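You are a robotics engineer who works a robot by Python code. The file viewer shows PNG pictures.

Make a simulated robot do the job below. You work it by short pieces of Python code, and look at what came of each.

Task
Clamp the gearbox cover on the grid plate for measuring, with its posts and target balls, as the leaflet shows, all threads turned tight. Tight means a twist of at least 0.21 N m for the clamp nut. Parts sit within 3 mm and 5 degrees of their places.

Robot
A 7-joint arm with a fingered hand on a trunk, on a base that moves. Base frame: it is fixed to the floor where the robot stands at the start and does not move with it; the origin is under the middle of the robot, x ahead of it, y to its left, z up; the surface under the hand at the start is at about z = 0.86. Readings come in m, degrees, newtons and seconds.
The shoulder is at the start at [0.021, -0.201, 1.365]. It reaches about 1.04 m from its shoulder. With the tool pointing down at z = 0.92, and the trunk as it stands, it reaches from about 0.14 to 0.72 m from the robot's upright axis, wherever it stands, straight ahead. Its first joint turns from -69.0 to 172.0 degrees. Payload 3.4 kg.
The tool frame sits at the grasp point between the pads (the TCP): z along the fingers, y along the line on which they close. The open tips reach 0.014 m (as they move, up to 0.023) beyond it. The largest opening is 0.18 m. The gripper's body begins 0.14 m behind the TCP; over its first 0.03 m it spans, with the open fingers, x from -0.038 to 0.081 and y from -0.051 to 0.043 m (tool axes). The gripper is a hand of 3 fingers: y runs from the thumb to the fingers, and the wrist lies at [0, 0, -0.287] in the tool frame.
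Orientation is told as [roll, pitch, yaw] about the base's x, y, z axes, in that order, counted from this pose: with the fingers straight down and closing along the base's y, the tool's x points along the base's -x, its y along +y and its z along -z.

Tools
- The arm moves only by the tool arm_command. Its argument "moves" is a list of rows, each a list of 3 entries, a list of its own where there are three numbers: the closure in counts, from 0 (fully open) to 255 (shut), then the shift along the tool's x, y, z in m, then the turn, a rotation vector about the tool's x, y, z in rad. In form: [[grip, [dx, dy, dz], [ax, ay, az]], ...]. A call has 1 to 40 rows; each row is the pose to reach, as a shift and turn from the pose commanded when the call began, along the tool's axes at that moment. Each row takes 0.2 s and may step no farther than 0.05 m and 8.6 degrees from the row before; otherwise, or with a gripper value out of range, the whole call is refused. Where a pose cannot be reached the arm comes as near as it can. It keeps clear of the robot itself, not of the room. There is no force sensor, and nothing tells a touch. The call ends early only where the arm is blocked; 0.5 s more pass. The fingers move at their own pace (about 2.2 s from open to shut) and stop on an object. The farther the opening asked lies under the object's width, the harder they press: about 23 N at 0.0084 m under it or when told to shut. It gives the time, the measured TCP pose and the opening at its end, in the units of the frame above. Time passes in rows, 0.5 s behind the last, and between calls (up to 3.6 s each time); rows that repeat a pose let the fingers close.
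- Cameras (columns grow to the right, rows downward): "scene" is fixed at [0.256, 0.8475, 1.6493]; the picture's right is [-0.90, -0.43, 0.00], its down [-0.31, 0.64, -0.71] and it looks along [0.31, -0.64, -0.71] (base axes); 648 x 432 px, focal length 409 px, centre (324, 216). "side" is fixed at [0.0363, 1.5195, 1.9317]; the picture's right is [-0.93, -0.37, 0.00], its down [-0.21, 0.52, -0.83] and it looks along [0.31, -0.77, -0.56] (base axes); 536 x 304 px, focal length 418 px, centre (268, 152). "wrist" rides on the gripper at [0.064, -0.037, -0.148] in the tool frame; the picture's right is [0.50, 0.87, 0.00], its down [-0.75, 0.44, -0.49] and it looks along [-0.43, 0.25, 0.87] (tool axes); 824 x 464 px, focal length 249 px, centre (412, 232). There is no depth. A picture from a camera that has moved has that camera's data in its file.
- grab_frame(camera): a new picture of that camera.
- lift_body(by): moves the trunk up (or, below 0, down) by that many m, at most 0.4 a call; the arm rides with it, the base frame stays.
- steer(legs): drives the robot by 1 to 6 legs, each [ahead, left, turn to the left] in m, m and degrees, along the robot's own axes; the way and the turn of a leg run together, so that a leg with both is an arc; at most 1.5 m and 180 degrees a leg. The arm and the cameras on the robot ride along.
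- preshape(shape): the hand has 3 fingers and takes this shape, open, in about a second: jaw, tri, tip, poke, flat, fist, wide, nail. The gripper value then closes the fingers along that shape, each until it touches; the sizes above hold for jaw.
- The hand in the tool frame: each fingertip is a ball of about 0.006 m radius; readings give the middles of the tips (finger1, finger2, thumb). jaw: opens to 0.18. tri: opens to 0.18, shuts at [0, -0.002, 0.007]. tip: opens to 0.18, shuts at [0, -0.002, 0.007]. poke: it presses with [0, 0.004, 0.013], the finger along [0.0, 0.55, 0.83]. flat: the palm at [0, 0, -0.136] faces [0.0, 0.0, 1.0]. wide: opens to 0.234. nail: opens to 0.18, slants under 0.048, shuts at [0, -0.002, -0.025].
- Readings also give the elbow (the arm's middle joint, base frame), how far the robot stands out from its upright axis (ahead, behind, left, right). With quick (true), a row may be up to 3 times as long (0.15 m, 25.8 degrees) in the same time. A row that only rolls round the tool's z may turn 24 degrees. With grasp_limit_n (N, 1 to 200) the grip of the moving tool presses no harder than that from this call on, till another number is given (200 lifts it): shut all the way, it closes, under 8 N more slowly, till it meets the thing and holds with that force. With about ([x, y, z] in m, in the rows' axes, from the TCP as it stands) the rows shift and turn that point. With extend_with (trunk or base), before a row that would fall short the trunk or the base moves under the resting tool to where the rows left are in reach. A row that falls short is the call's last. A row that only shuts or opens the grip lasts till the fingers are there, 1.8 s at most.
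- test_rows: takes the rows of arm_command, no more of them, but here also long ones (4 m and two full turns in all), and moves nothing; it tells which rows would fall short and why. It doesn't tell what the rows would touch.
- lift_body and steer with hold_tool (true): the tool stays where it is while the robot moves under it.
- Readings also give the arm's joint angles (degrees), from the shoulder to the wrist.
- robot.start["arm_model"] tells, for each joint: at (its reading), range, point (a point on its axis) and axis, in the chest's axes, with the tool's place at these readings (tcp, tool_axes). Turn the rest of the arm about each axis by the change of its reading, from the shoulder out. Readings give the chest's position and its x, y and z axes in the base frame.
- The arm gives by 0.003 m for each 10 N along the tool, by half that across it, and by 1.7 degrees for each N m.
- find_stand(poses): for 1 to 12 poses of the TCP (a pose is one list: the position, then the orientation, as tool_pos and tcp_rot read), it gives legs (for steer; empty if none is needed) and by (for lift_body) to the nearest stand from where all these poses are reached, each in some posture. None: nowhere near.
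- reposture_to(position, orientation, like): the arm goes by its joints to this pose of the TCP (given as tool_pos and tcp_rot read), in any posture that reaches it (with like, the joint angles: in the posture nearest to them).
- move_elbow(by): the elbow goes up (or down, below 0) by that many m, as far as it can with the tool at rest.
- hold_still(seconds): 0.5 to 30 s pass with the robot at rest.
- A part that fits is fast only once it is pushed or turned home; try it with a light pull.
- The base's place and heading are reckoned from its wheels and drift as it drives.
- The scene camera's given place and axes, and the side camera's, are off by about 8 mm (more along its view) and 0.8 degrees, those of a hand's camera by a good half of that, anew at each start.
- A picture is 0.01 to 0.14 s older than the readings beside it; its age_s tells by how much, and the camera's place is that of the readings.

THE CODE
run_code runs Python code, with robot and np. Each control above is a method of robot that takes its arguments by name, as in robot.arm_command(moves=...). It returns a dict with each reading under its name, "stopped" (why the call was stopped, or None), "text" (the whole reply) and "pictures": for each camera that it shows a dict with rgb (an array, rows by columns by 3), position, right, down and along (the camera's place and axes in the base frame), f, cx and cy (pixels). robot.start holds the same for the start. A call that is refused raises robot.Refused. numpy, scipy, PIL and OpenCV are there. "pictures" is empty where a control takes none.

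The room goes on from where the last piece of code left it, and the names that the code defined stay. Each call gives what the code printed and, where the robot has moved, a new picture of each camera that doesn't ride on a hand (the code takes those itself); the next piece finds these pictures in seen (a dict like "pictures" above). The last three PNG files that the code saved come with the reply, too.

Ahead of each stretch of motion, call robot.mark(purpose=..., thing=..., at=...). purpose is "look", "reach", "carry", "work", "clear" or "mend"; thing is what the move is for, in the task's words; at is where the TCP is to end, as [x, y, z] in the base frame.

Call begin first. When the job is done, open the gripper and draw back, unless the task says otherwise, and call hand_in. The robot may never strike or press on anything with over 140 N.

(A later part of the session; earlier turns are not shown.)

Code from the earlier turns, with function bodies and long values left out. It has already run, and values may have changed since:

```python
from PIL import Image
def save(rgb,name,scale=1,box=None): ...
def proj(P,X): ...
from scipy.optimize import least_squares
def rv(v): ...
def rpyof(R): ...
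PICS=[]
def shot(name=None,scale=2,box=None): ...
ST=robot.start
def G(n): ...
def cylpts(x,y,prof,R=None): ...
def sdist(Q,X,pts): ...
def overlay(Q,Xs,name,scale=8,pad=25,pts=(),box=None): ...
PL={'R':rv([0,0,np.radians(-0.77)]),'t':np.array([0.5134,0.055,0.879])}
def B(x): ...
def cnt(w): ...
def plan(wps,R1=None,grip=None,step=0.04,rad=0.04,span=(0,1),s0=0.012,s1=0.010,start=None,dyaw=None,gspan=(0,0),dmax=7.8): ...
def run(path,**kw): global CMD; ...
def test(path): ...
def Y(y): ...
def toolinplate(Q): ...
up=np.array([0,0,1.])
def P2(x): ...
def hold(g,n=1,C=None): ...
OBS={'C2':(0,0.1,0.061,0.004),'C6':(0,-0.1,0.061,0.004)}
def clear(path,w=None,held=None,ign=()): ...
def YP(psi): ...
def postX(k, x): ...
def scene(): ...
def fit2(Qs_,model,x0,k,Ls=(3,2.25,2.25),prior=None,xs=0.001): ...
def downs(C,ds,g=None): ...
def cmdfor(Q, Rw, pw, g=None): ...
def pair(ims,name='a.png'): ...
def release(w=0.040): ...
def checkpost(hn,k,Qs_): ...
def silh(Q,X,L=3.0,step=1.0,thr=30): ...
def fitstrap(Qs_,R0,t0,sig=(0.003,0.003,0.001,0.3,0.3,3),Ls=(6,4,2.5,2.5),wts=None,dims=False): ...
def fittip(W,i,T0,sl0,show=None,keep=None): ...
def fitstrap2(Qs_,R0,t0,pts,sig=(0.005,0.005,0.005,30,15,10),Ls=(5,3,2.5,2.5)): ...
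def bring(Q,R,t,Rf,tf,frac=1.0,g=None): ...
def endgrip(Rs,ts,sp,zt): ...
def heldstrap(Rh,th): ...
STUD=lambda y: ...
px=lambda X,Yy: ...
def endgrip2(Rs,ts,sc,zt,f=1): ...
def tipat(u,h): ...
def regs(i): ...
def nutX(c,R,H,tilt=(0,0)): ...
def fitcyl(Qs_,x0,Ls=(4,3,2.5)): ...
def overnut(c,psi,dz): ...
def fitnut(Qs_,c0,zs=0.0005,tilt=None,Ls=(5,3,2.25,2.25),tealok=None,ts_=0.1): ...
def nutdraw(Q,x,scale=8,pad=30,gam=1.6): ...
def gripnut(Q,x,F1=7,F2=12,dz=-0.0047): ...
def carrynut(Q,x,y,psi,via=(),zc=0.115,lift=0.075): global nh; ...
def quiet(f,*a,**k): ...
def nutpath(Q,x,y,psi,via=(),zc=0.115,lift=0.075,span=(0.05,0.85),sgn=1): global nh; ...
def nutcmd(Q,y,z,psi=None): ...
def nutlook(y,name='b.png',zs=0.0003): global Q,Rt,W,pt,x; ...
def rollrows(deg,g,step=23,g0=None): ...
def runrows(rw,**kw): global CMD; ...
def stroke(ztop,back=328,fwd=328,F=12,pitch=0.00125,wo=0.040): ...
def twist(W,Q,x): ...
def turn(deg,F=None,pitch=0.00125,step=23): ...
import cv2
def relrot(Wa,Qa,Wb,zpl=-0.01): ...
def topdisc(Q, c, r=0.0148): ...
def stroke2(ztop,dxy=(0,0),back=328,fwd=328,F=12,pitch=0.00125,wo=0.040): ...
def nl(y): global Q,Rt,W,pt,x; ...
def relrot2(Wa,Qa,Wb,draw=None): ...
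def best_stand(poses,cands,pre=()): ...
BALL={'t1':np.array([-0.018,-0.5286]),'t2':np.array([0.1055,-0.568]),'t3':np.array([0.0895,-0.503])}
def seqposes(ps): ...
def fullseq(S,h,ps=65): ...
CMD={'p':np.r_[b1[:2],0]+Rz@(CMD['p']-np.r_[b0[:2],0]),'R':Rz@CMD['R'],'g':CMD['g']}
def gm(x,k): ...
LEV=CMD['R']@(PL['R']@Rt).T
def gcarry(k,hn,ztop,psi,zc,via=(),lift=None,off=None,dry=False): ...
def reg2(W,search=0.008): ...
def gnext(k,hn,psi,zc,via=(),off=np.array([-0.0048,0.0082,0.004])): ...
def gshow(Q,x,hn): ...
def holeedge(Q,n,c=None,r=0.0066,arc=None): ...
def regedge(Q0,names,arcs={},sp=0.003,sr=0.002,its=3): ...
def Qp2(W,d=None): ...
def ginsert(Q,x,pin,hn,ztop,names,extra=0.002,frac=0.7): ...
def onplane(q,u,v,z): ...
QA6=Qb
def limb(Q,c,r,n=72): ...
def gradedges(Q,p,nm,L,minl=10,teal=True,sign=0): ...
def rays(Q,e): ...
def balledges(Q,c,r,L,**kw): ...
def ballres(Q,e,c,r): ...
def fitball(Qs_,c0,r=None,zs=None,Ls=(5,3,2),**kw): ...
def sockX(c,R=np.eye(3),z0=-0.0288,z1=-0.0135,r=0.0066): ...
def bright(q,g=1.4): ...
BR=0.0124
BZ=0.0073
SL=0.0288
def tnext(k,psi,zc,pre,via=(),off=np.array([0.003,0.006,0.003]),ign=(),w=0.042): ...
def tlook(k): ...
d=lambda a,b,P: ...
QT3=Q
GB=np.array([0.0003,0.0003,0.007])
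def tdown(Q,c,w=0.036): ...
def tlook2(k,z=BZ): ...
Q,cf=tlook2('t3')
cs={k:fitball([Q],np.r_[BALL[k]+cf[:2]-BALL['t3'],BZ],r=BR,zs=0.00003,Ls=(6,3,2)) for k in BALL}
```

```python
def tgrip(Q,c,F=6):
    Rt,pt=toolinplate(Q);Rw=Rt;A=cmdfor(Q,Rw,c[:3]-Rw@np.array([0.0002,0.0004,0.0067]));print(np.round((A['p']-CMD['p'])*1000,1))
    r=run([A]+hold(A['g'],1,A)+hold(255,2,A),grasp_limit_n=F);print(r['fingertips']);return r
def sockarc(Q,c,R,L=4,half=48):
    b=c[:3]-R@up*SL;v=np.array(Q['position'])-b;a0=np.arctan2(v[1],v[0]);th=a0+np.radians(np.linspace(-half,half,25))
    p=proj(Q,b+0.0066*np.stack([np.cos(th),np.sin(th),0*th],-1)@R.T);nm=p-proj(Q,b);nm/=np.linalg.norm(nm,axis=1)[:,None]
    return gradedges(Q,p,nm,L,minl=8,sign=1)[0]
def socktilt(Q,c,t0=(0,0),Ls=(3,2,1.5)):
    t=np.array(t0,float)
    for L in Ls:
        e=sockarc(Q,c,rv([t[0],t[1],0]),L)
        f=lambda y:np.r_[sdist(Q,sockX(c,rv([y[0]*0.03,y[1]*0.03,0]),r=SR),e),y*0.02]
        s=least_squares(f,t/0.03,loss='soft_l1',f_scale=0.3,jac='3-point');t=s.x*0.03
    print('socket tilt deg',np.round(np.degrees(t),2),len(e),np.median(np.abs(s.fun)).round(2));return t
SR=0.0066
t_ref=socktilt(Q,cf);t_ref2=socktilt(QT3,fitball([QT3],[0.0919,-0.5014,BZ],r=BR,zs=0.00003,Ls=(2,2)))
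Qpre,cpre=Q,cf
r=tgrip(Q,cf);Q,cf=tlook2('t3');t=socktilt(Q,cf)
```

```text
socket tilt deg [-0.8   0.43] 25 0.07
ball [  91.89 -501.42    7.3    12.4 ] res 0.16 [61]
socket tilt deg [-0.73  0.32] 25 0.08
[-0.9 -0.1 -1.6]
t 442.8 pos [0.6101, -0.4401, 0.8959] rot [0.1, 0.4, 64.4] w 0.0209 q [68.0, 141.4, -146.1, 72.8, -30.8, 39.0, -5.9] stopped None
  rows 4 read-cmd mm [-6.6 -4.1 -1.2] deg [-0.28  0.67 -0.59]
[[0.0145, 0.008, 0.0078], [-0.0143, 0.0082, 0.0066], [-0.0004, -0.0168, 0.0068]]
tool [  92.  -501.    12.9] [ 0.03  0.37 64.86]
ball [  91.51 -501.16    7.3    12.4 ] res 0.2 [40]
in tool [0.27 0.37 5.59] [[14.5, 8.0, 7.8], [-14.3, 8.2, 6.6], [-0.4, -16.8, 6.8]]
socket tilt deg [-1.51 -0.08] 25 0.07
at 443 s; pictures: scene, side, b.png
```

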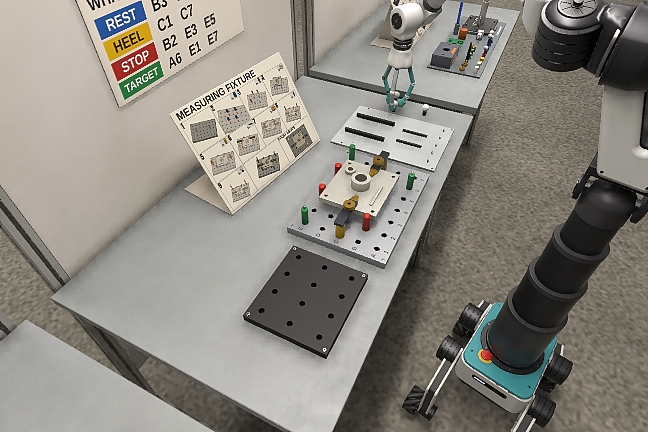

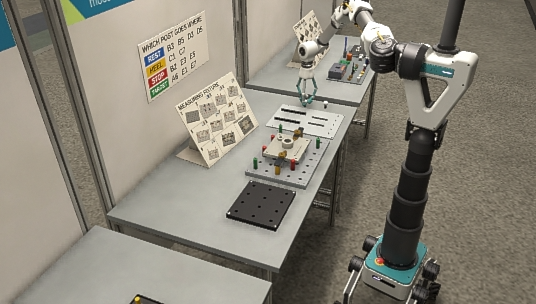

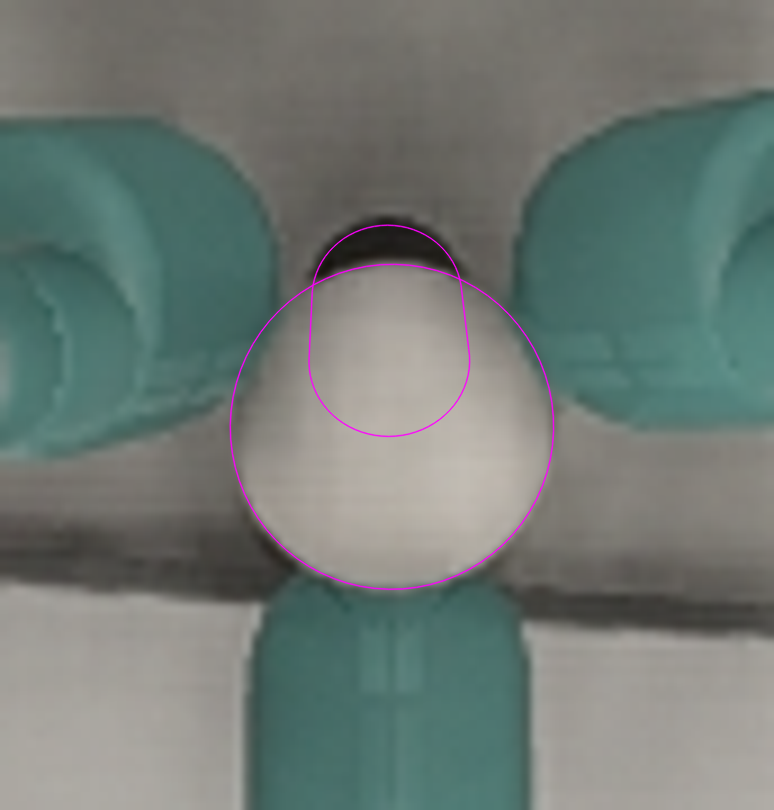

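```python
SR=0.007
def heldball(bt): return np.array([[bt[0],bt[1],bt[2],0.0125]]+[[bt[0],bt[1],bt[2]+z,0.007] for z in (0.012,0.018,0.023)])
def tcarry(k,hn,psi,bt,off,zc=0.128,via=(),lift=0.07):
    OBS.pop(k,None);c=P2(CMD['p']);Rw=Y(psi);e=B(G(hn)+(0.066+SL)*up-Rw@bt+off)
    p=plan([B([c[0],c[1],lift])]+[B(v) for v in via]+[e+(zc-0.101)*up,e],LEV@YP(psi),rad=0.04,span=(0.1,0.88),step=0.042,s0=0.006,s1=0.005)
    cl=clear(p,0.022,heldball(bt),ign=[hn]);t=test(p+downs(p[-1],[0.02]));print(len(p),t.split('\n')[0]);assert cl>0.012 and t.startswith('every')
    robot.mark(purpose='carry',thing='target ball',at=[float(a) for a in B(G(hn)+(0.05+SL+bt[2])*up)])
    r=run(p);print(r['fingertips'])
def tmeasure(hn,names,bt,arcs={},name='a.png',t0=(0,0)):
    W=shot(name);Q=regedge(Qp2(W),names,arcs);Rt,pt=toolinplate(Q);Qs=scene()
    c=fitball([Q],pt+Rt@bt,r=BR,zs=0.00003,Ls=(4,2.5,2));t=socktilt(Q,c,t0);R=rv([t[0],t[1],0]);b=c[:3]-R@up*SL
    print('in tool',np.round(Rt.T@(c[:3]-pt)*1000,2),'socket bottom',np.round(b*1000,2))
    post=postX('g',np.r_[G(hn),0,0]);pinx=cylpts(*G(hn)[:2],[(0.05,0.003),(0.06,0.003)])
    pair([overlay(bright(Q,1.5),[limb(Q,c[:3],BR),sockX(c,R,r=SR),post],None,9,10),overlay(bright(Qs,1.2),[limb(Qs,c[:3],BR),sockX(c,R,r=SR),post,pinx],None,16,6)],'b.png')
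    return Q,c,t,b
bt=np.array([0.0001,0.0005,0.0061])
tcarry('t3','E1',65,bt,np.array([-0.0015,0.0075,0.003]),via=[(0.10,-0.33,0.125)])
Q,c,t,b=tmeasure('E1',['E2','D2','A1'],bt)
```

```text
clearance mm {'E7': 31, 't2': 40, 'E5': 40, 'E3': 41}
21 every row is in reach
t 448.2 pos [0.6228, 0.2105, 0.9818] rot [0.1, -0.2, 64.4] w 0.0213 q [-27.7, 134.2, -41.7, 102.8, -21.2, 26.9, 63.5] stopped None
  rows 21 read-cmd mm [-0.3 -3.3 -4.7] deg [-0.07  0.53 -0.59]
[[0.0145, 0.008, 0.0078], [-0.0143, 0.0082, 0.0066], [-0.0004, -0.0168, 0.0068]]
{'E2': 48, 'D2': 48, 'A1': 48} res mm 0.24 x [ 0.04 -0.04 -1.51  0.48 -0.17 -0.06  1.56] tool [100.7  148.7   99.19] [ 0.01 -0.13 64.67]
ball [100.76 148.66  93.09  12.4 ] res 0.29 [33]
socket tilt deg [0. 0.] 0 0.0
in tool [ 0.02 -0.07  6.1 ] socket bottom [100.76 148.66  64.29]
at 448 s; pictures: scene, side, a.png, b.png
```

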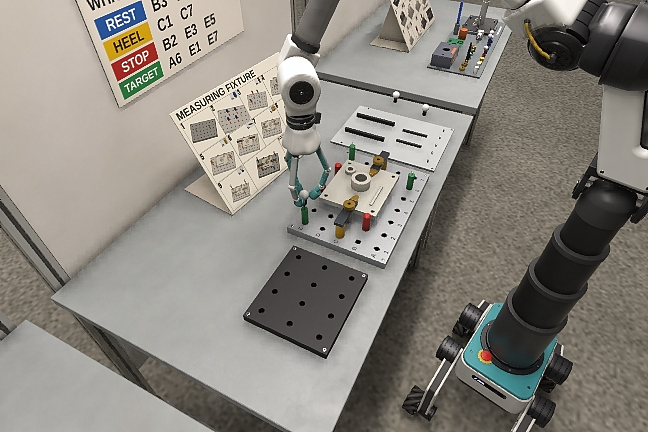

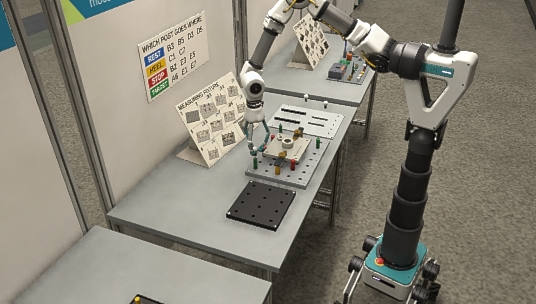

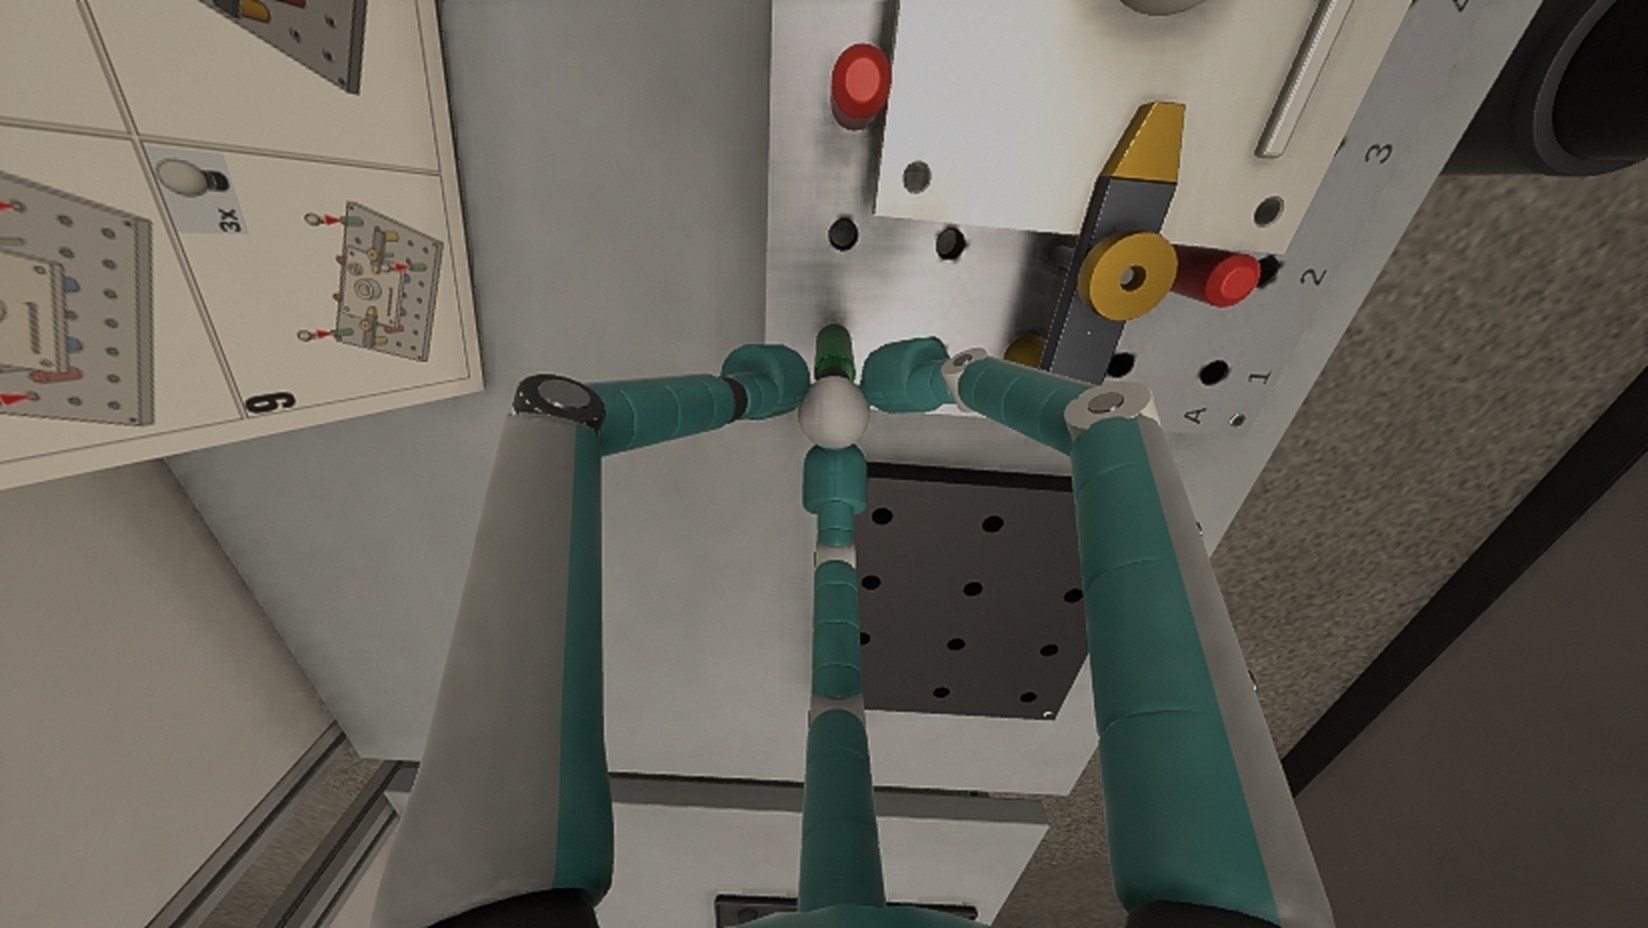

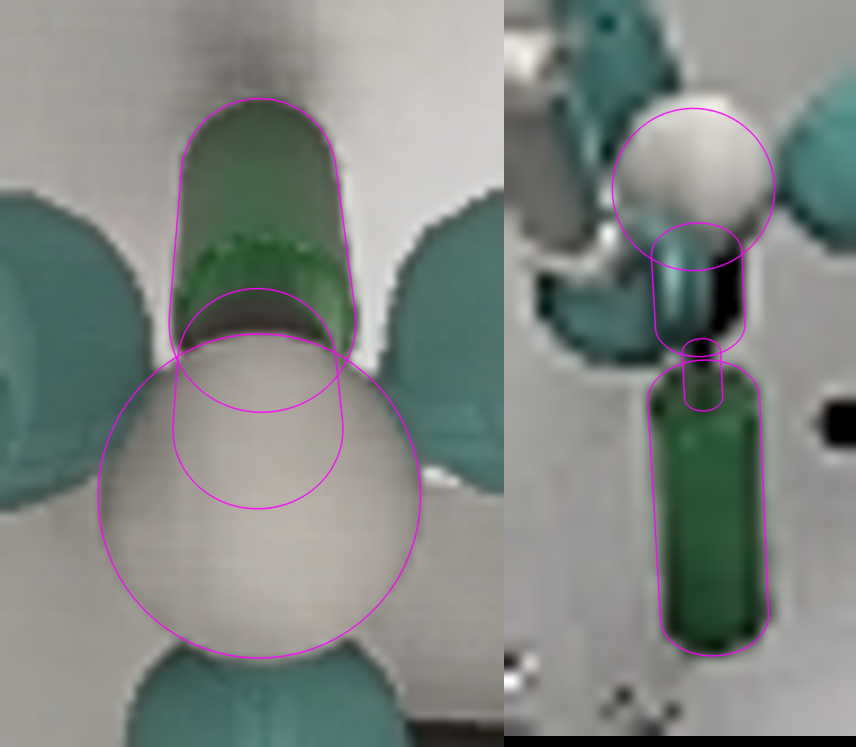

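```python
def sockarc(Q,c,R,L=4,half=45):
    b=c[:3]-R@up*SL;v=np.array(Q['position'])-b;a0=np.arctan2(v[1],v[0]);th=a0+np.radians(np.linspace(-half,half,25))
    p=proj(Q,b+SR*np.stack([np.cos(th),np.sin(th),0*th],-1)@R.T);nm=p-proj(Q,b);nm/=np.linalg.norm(nm,axis=1)[:,None]
    ts=np.arange(-L,L+.01,0.25);uv=(p[:,None,:]+nm[:,None,:]*ts[None,:,None]-0.5).astype(np.float32)
    C=cv2.remap(np.asarray(Q['rgb']).astype(np.float32),uv[...,0],uv[...,1],cv2.INTER_LINEAR);out=[]
    for i in range(len(p)):
        v=C[i,:,1];j0=np.argmin(v[:len(ts)*2//3]);lo=v[j0];hi=v[-3:].mean()
        if hi-lo<10 or lo>45: continue
        j=j0+np.argmax(v[j0:]>(lo+hi)/2);f=((lo+hi)/2-v[j-1])/(v[j]-v[j-1]);out.append(p[i]+nm[i]*(ts[j-1]+0.25*f))
    return np.array(out).reshape(-1,2)
print('upright references');socktilt(Qpre,cpre)
t=socktilt(Q,c,Ls=(2.5,2,2));R=rv([t[0],t[1],0]);b=c[:3]-R@up*SL;print(b*1000)
xp,e,n=fit2([Q],lambda x:postX('g',np.r_[0.1,0.15,0,x]),[0,0],'g',Ls=(2.5,2.25),xs=0.02);print('post tilt',np.degrees(xp),e,n,'pin top',(G('E1')+rv([xp[0],xp[1],0])@up*0.06)*1000)
Wg=PICS[-2];Wh=PICS[-1]
ims=[np.array(Image.fromarray(np.clip(255*(P['rgb'][172:232,392:442]/255.)**(1/1.6),0,255).astype(np.uint8)).resize((750,900),Image.BICUBIC)) for P in (Wg,Wh)]
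save(np.hstack(ims),'b.png')
```

```text
upright references
socket tilt deg [0.16 0.58] 25 0.06
socket tilt deg [0.57 0.28] 25 0.1
[100.6181 148.9438  64.289 ]
post tilt [-0.1889 -0.3629] 0.124 [91] pin top [ 99.62   150.1978  59.9985]
at 448 s; pictures: b.png
```

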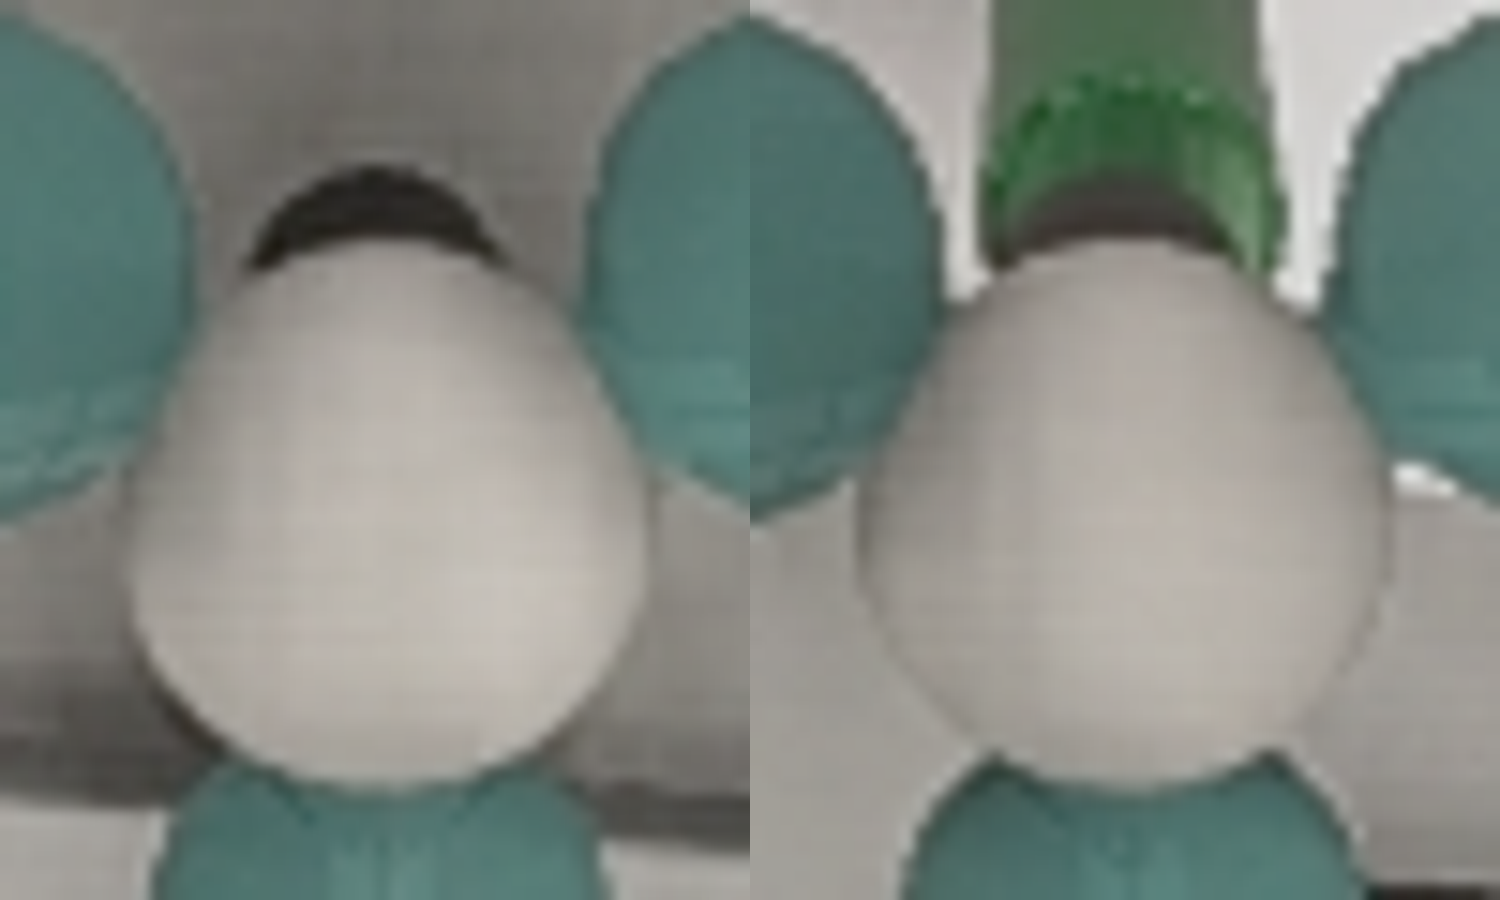

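```python
bs=np.array([0.1007,0.1489,0.0643]);dest=np.array([0.0998,0.1501,0.0628])
A={'p':CMD['p']+PL['R']@(dest-bs),'R':CMD['R'],'g':255}
p=[A]+downs(A,[0.001,0.0025,0.004,0.0055,0.007]);assert test(p).startswith('every')
r=run(p);print(r['fingertips'])
Q,c,t,b=tmeasure('E1',['E2','D2','A1'],bt,name=None)
```

```text
t 449.7 pos [0.6212, 0.2094, 0.9736] rot [0.1, -0.1, 64.4] w 0.0213 q [-28.9, 133.8, -41.0, 102.7, -21.2, 26.2, 63.7] stopped None
  rows 6 read-cmd mm [-1.  -5.6 -4.4] deg [-0.16  0.57 -0.59]
[[0.0145, 0.008, 0.0078], [-0.0143, 0.0082, 0.0066], [-0.0004, -0.0168, 0.0068]]
{'E2': 48, 'D2': 48, 'A1': 48} res mm 0.27 x [ 0.01 -0.17 -1.49  0.44  0.03  0.25  1.55] tool [ 99.2  149.74  92.1 ] [-0.01 -0.06 64.67]
ball [ 99.25 149.68  86.    12.4 ] res 0.24 [33]
socket tilt deg [1.31 0.15] 25 0.07
in tool [ 0.04 -0.07  6.1 ] socket bottom [ 99.17 150.34  57.21]
at 450 s; pictures: scene, side, b.png
```

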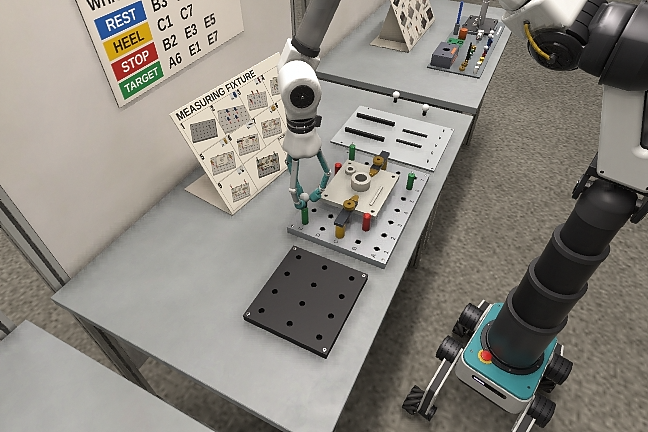

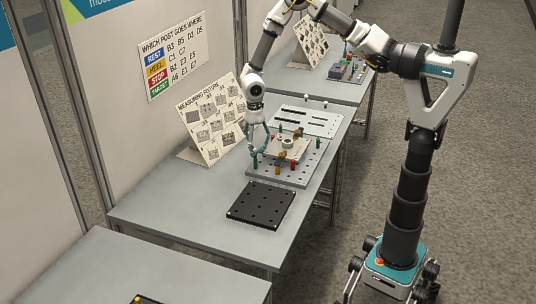

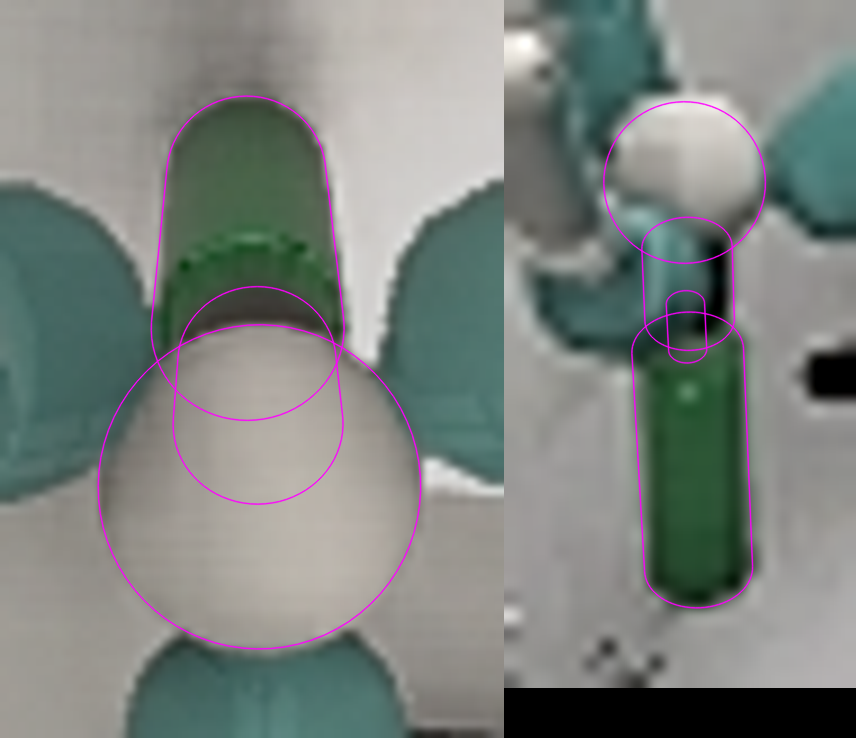

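```python
A={'p':CMD['p']+PL['R']@np.array([0.0005,0,-0.0015]),'R':CMD['R'],'g':255}
p=[A]+downs(A,[0.002,0.004,0.0058,0.0072,0.0085]);assert test(p).startswith('every')
r=run(p);print(r['fingertips'])
Q,c,t,b=tmeasure('E1',['E2','D2','A1'],bt,name=None);print(P2(CMD['p'])*1000)
```

```text
t 451.3 pos [0.6221, 0.2106, 0.9657] rot [0.0, -0.2, 64.4] w 0.0217 q [-30.2, 133.0, -40.3, 102.2, -21.2, 25.4, 63.7] stopped None
  rows 6 read-cmd mm [-0.6 -4.4 -2.3] deg [-0.11  0.44 -0.59]
[[0.0145, 0.008, 0.0078], [-0.0143, 0.0082, 0.0066], [-0.0004, -0.0168, 0.0068]]
{'E2': 48, 'D2': 48, 'A1': 48} res mm 0.24 x [ 0.07  0.01 -1.19  0.19  0.23  0.16  1.68] tool [ 99.58 150.24  83.38] [-0.05 -0.12 64.67]
ball [ 99.53 150.53  77.28  12.4 ] res 0.23 [27]
socket tilt deg [ 1.1  -0.38] 25 0.13
in tool [-0.23  0.18  6.1 ] socket bottom [ 99.72 151.08  48.48]
[ 98.5954 158.5793  85.4   ]
at 451 s; pictures: scene, side, b.png
```

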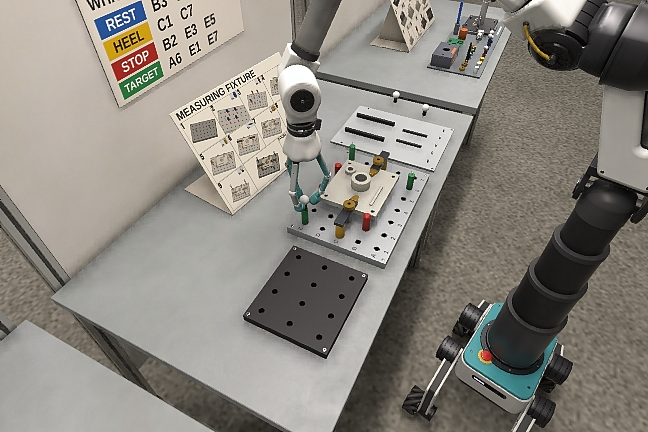

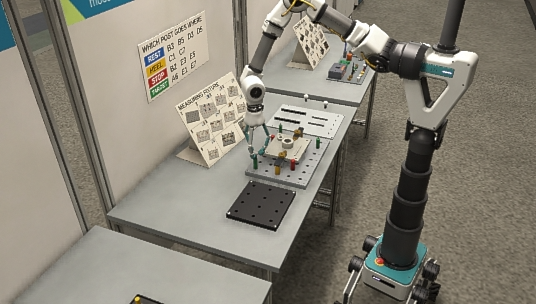

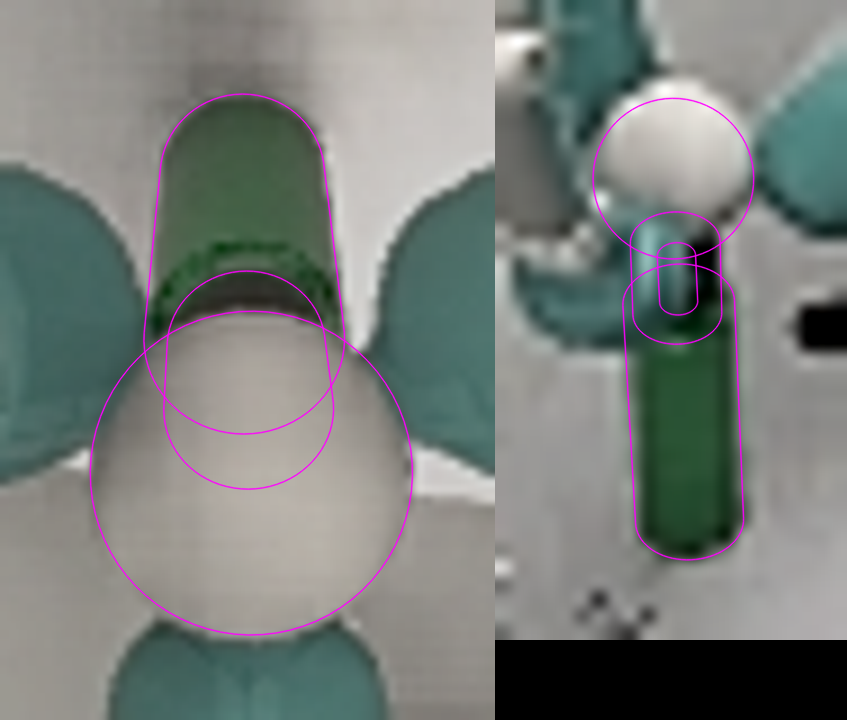

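```python
Wa,Qa,ca=PICS[-1],Q,c
robot.mark(purpose='work',thing='target ball',at=[float(a) for a in CMD['p']-0.003*up])
p=hold(255,1)+downs(CMD,[0.0015,0.003]);r=run(p,grasp_limit_n=11);print(r['fingertips'])
Q,c,t,b=tmeasure('E1',['E2','D2','A1'],bt,name=None);print(P2(CMD['p'])*1000)
def rect(q,hn,z=0.05,s=0.016,n=640):
    xs=np.linspace(-s,s,n);X,Yy=np.meshgrid(xs,xs);P=np.stack([G(hn)[0]-X,G(hn)[1]+Yy,np.full_like(X,z)],-1).reshape(-1,3)
    uv=(proj(q,P)-0.5).reshape(n,n,2).astype(np.float32);im=cv2.remap(bright(q,1.7)['rgb'].astype(np.float32),uv[...,0],uv[...,1],cv2.INTER_CUBIC);im=np.clip(im,0,255).astype(np.uint8).copy()
    for r_ in (0.0066,0.0088): cv2.circle(im,(n//2,n//2),int(r_/s*n/2),(255,0,255),1)
    return im
save(np.hstack([rect(Qa,'E1'),rect(Q,'E1')]),'a.png')
```

```text
t 452.2 pos [0.6212, 0.2105, 0.9641] rot [0.0, -0.3, 64.4] w 0.0222 q [-30.5, 132.8, -40.1, 102.1, -21.2, 25.2, 63.8] stopped None
  rows 3 read-cmd mm [-1.5 -4.5 -0.9] deg [-0.02  0.4  -0.59]
[[0.0128, 0.0069, 0.0065], [-0.0139, 0.0069, 0.0052], [-0.0002, -0.0164, 0.0073]]
{'E2': 48, 'D2': 48, 'A1': 48} res mm 0.26 x [ 0.09 -0.02 -1.97  0.59  0.08 -0.11  1.63] tool [ 99.57 150.35  81.83] [-0.03 -0.26 64.66]
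ball [ 99.42 151.21  75.73  12.4 ] res 0.24 [26]
socket tilt deg [ 0.67 -0.04] 25 0.11
in tool [-0.68  0.5   6.1 ] socket bottom [ 99.45 151.54  46.94]
[ 98.5954 158.5793  82.4   ]
at 452 s; pictures: scene, side, b.png, a.png
```

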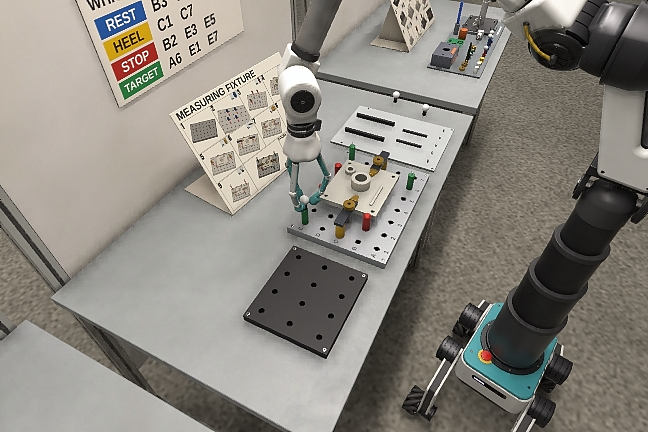

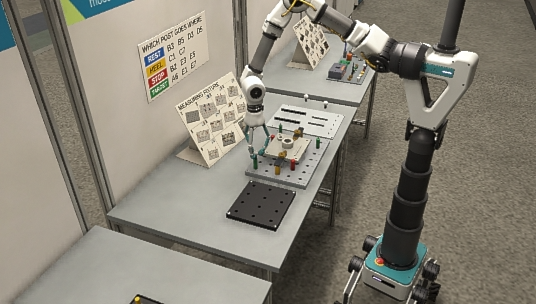

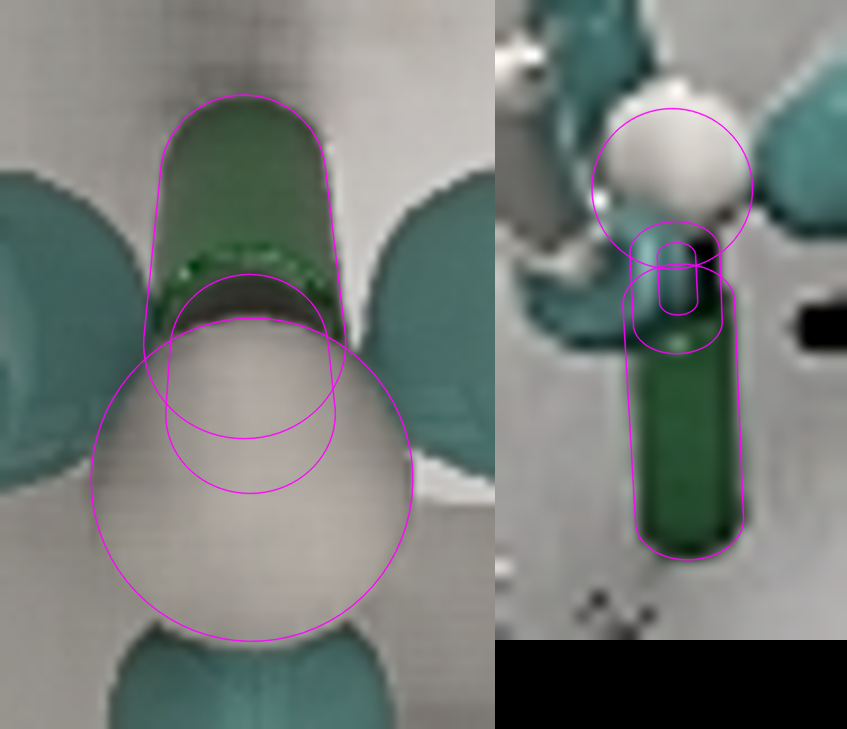

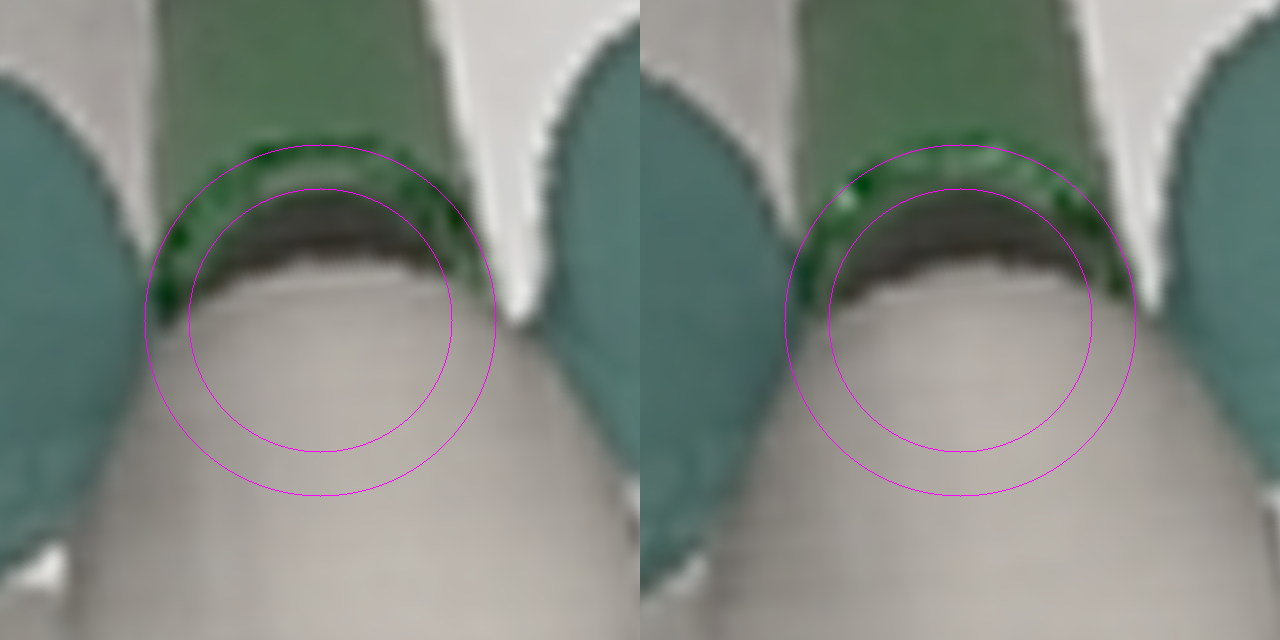

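```python
def trelease(hn):
    OBS[hn]=(*G(hn)[:2],0.092,0.0125)
    robot.mark(purpose='clear',thing='target ball',at=[float(a) for a in CMD['p']+0.045*up])
    C=dict(CMD);return downs(C,[-0.0015],cnt(0.042))+downs(C,[-0.003],cnt(0.042))
BALLS_LEFT=['t1','t2']
pre=trelease('E1')
Q,cf,cz=tnext('t2',65,0.135,pre,via=[(0.1,-0.25,0.11)],off=np.array([0.0075,0.009,0.0015]),ign=['E1'])
cs={k:fitball([Q],np.r_[BALL[k]+cf[:2]-BALL['t2'],BZ],r=BR,zs=0.00003,Ls=(6,3,2)) for k in ('t1','t2')};print('camera height error mm',round((d('t1','t2',cs)/d('t1','t2',BALL)-1)*(Q['position'][2]-BZ)*1000,2))
```

```text
clearance mm {'t2': 3, 'E7': 35, 'boss': 45, 'n2': 46}
21 every row is in reach [[99.0, 159.0, 98.0], [99.0, 154.0, 123.0], [99.0, 113.0, 132.0], [99.0, 70.0, 130.0]]
Traceback (most recent call last):
  File "code252", line 7, in <module>
    Q,cf,cz=tnext('t2',65,0.135,pre,via=[(0.1,-0.25,0.11)],off=np.array([0.0075,0.009,0.0015]),ign=['E1'])
            ~~~~~^^^^^^^^^^^^^^^^^^^^^^^^^^^^^^^^^^^^^^^^^^^^^^^^^^^^^^^^^^^^^^^^^^^^^^^^^^^^^^^^^^^^^^^^^
  File "code242", line 8, in tnext
    assert cl>0.005 and t.startswith('every')
           ^^^^^^^^^^^^^^^^^^^^^^^^^^^^^^^^^^
AssertionError
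at 452 s; pictures: scene, side
```

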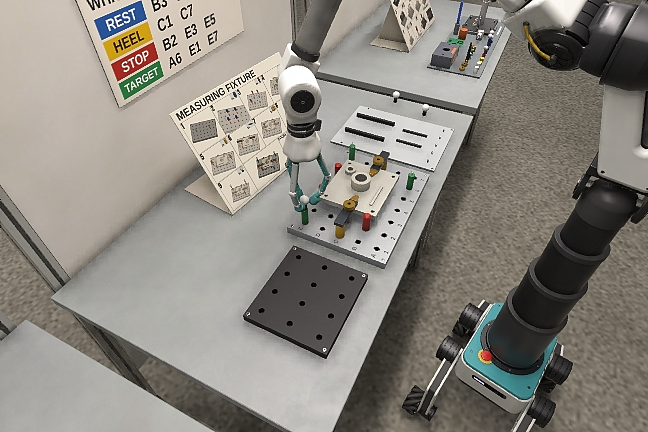

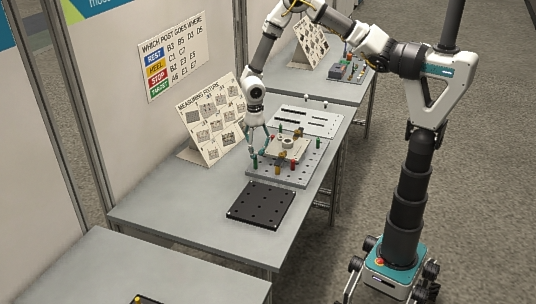

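```python
Q,cf,cz=tnext('t2',65,0.135,pre,via=[(0.1,-0.25,0.11)],off=np.array([0.0075,0.009,0.0045]),ign=['E1'])
cs={k:fitball([Q],np.r_[BALL[k]+cf[:2]-BALL['t2'],BZ],r=BR,zs=0.00003,Ls=(6,3,2)) for k in ('t1','t2')};print('camera height error mm',round((d('t1','t2',cs)/d('t1','t2',BALL)-1)*(Q['position'][2]-BZ)*1000,2))
```

```text
clearance mm {'t2': 6, 'E7': 35, 'boss': 45, 'n2': 46}
21 every row is in reach [[99.0, 159.0, 98.0], [99.0, 154.0, 123.0], [99.0, 113.0, 132.0], [99.0, 70.0, 130.0]]
t 453.1 pos [0.6208, 0.2103, 0.9637] rot [0.1, -0.1, 64.4] w 0.0358 q [-30.5, 132.9, -40.1, 102.1, -21.2, 25.3, 63.8] stopped None
  rows 2 read-cmd mm [-1.9 -4.7 -4.3] deg [-0.16  0.57 -0.59]
t 458.8 pos [0.6247, -0.5054, 0.9241] rot [0.1, -0.2, 64.4] w 0.0432 q [73.5, 142.8, -146.2, 57.9, -30.0, 50.2, -13.0] stopped None
  rows 21 read-cmd mm [-7.8 -4.  -1.6] deg [-0.07  0.53 -0.59]
tool [ 107.9 -566.4   42.6] [ 0.06 -0.15 64.84]
ball [ 107.9  -567.13    7.3    12.39] res 0.38 [71]
ball [ 107.44 -564.66    1.06   12.4 ] res 0.17 [72]
ball [ -16.29 -528.53    7.3    12.4 ] res 0.27 [36]
ball [ 107.9  -567.14    7.3    12.39] res 0.36 [71]
camera height error mm 0.48
at 459 s; pictures: scene, side, a.png, b.png
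```

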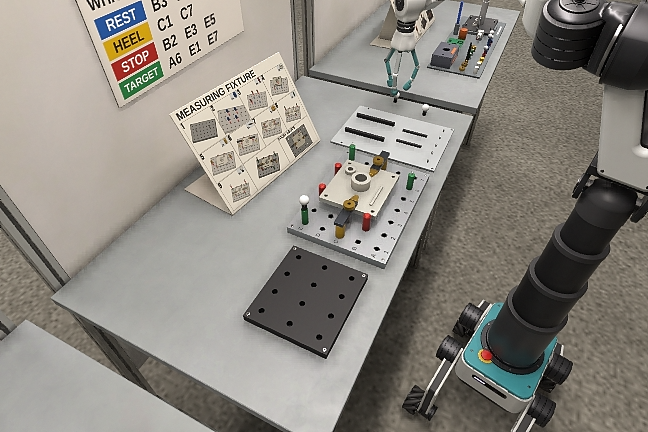

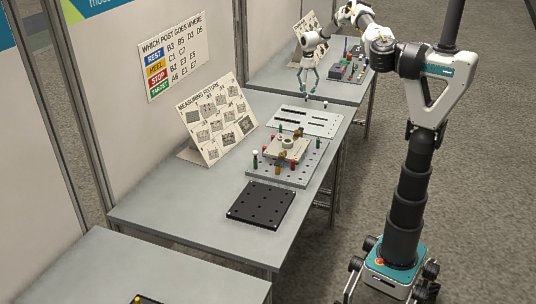

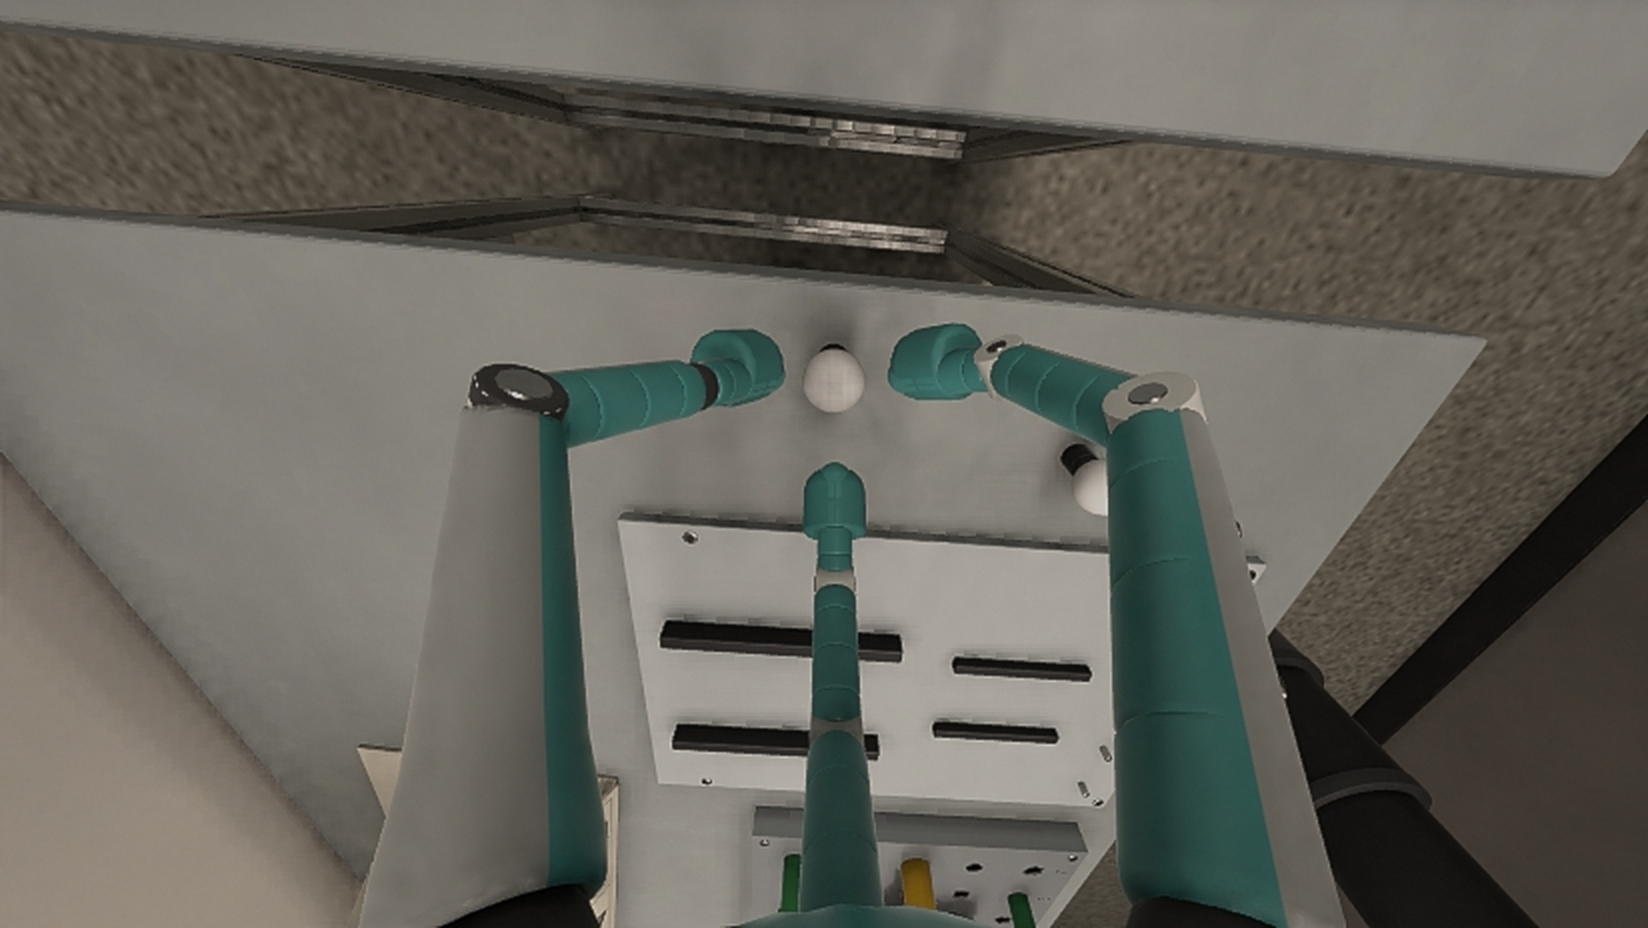

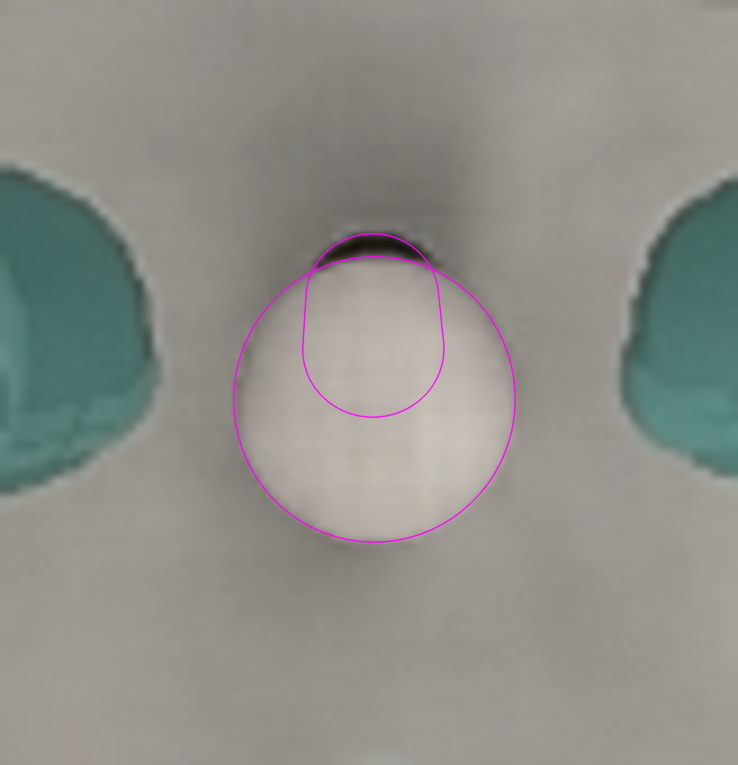

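```python
cc_=cf.copy();cc_[2]-=0.0008
tdown(Q,cc_);Q,cf=tlook2('t2')
cs={k:fitball([Q],np.r_[BALL[k]+cf[:2]-BALL['t2'],BZ],r=BR,zs=0.00003,Ls=(6,3,2)) for k in ('t1','t2')};print('camera height error mm',round((d('t1','t2',cs)/d('t1','t2',BALL)-1)*(Q['position'][2]-BZ)*1000,2));socktilt(Q,cf)
```

```text
t 459.9 pos [0.6253, -0.5063, 0.8954] rot [0.1, -0.3, 64.4] w 0.0342 q [79.4, 142.7, -147.0, 54.2, -34.4, 50.4, -11.9] stopped None
  rows 4 read-cmd mm [-7.6 -4.3 -1.3] deg [ 0.18  0.47 -0.59]
tool [ 107.3 -566.8   13.3] [ 0.07 -0.23 64.82]
ball [ 107.12 -567.23    7.3    12.4 ] res 0.32 [70]
in tool [0.46 0.02 5.97] [[21.0, 12.1, 7.6], [-21.4, 12.4, 7.5], [0.5, -23.7, 7.6]]
numpy/_core/fromnumeric.py:3860: RuntimeWarning: Mean of empty slice.
  return _methods._mean(a, axis=axis, dtype=dtype,
numpy/_core/_methods.py:144: RuntimeWarning: invalid value encountered in scalar divide
  ret = ret.dtype.type(ret / rcount)
ball [ -16.62 -528.31    7.3    12.4 ] res nan [0]
ball [ 107.12 -567.24    7.3    12.4 ] res 0.32 [70]
camera height error mm -0.01
socket tilt deg [0.51 0.54] 25 0.05
at 460 s; pictures: scene, side, b.png
```

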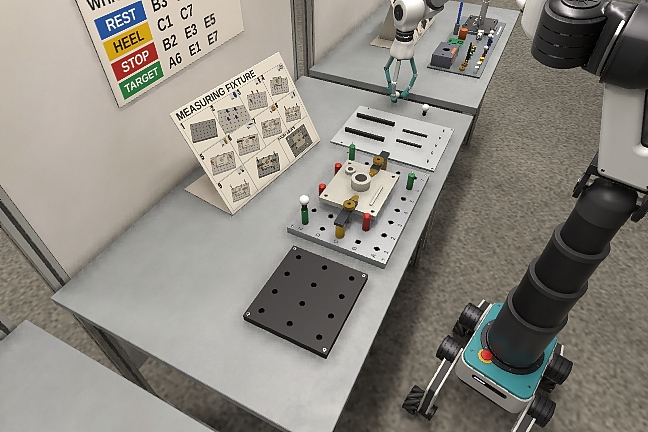

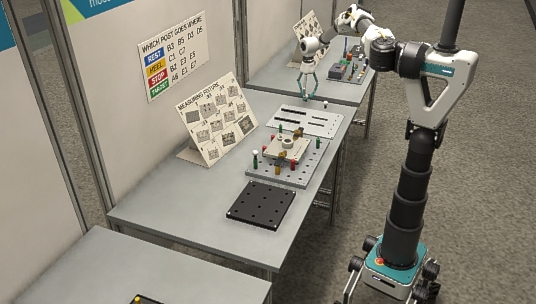

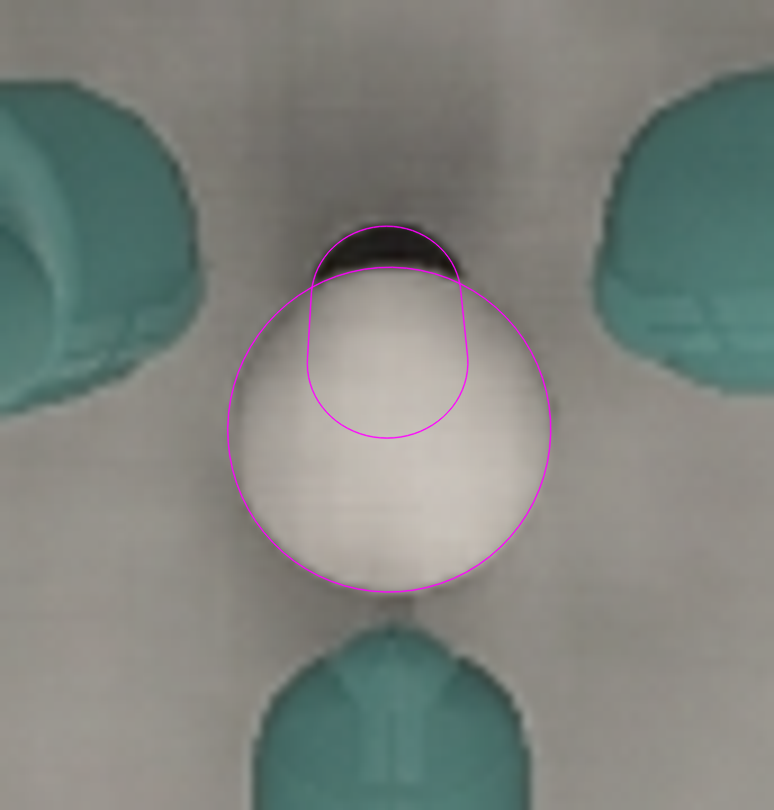

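```python
r=run(hold(255,2),grasp_limit_n=6);print(r['fingertips']);Q,cf=tlook2('t2');t=socktilt(Q,cf)
```

```text
t 461.1 pos [0.6253, -0.5061, 0.8956] rot [0.1, -0.2, 64.4] w 0.0207 q [79.4, 142.7, -147.0, 54.3, -34.4, 50.4, -11.8] stopped None
  rows 2 read-cmd mm [-7.6 -4.1 -1.1] deg [ 0.09  0.51 -0.59]
[[0.0138, 0.0089, 0.0068], [-0.015, 0.0092, 0.0072], [0.0005, -0.0163, 0.0071]]
tool [ 107.3 -566.7   13.4] [ 0.06 -0.17 64.82]
ball [ 106.52 -566.14    7.3    12.4 ] res 0.19 [40]
in tool [-0.12  0.96  6.15] [[13.8, 8.9, 6.8], [-15.0, 9.2, 7.2], [0.5, -16.3, 7.1]]
socket tilt deg [-1.14  0.51] 25 0.07
at 461 s; pictures: scene, side, b.png
```

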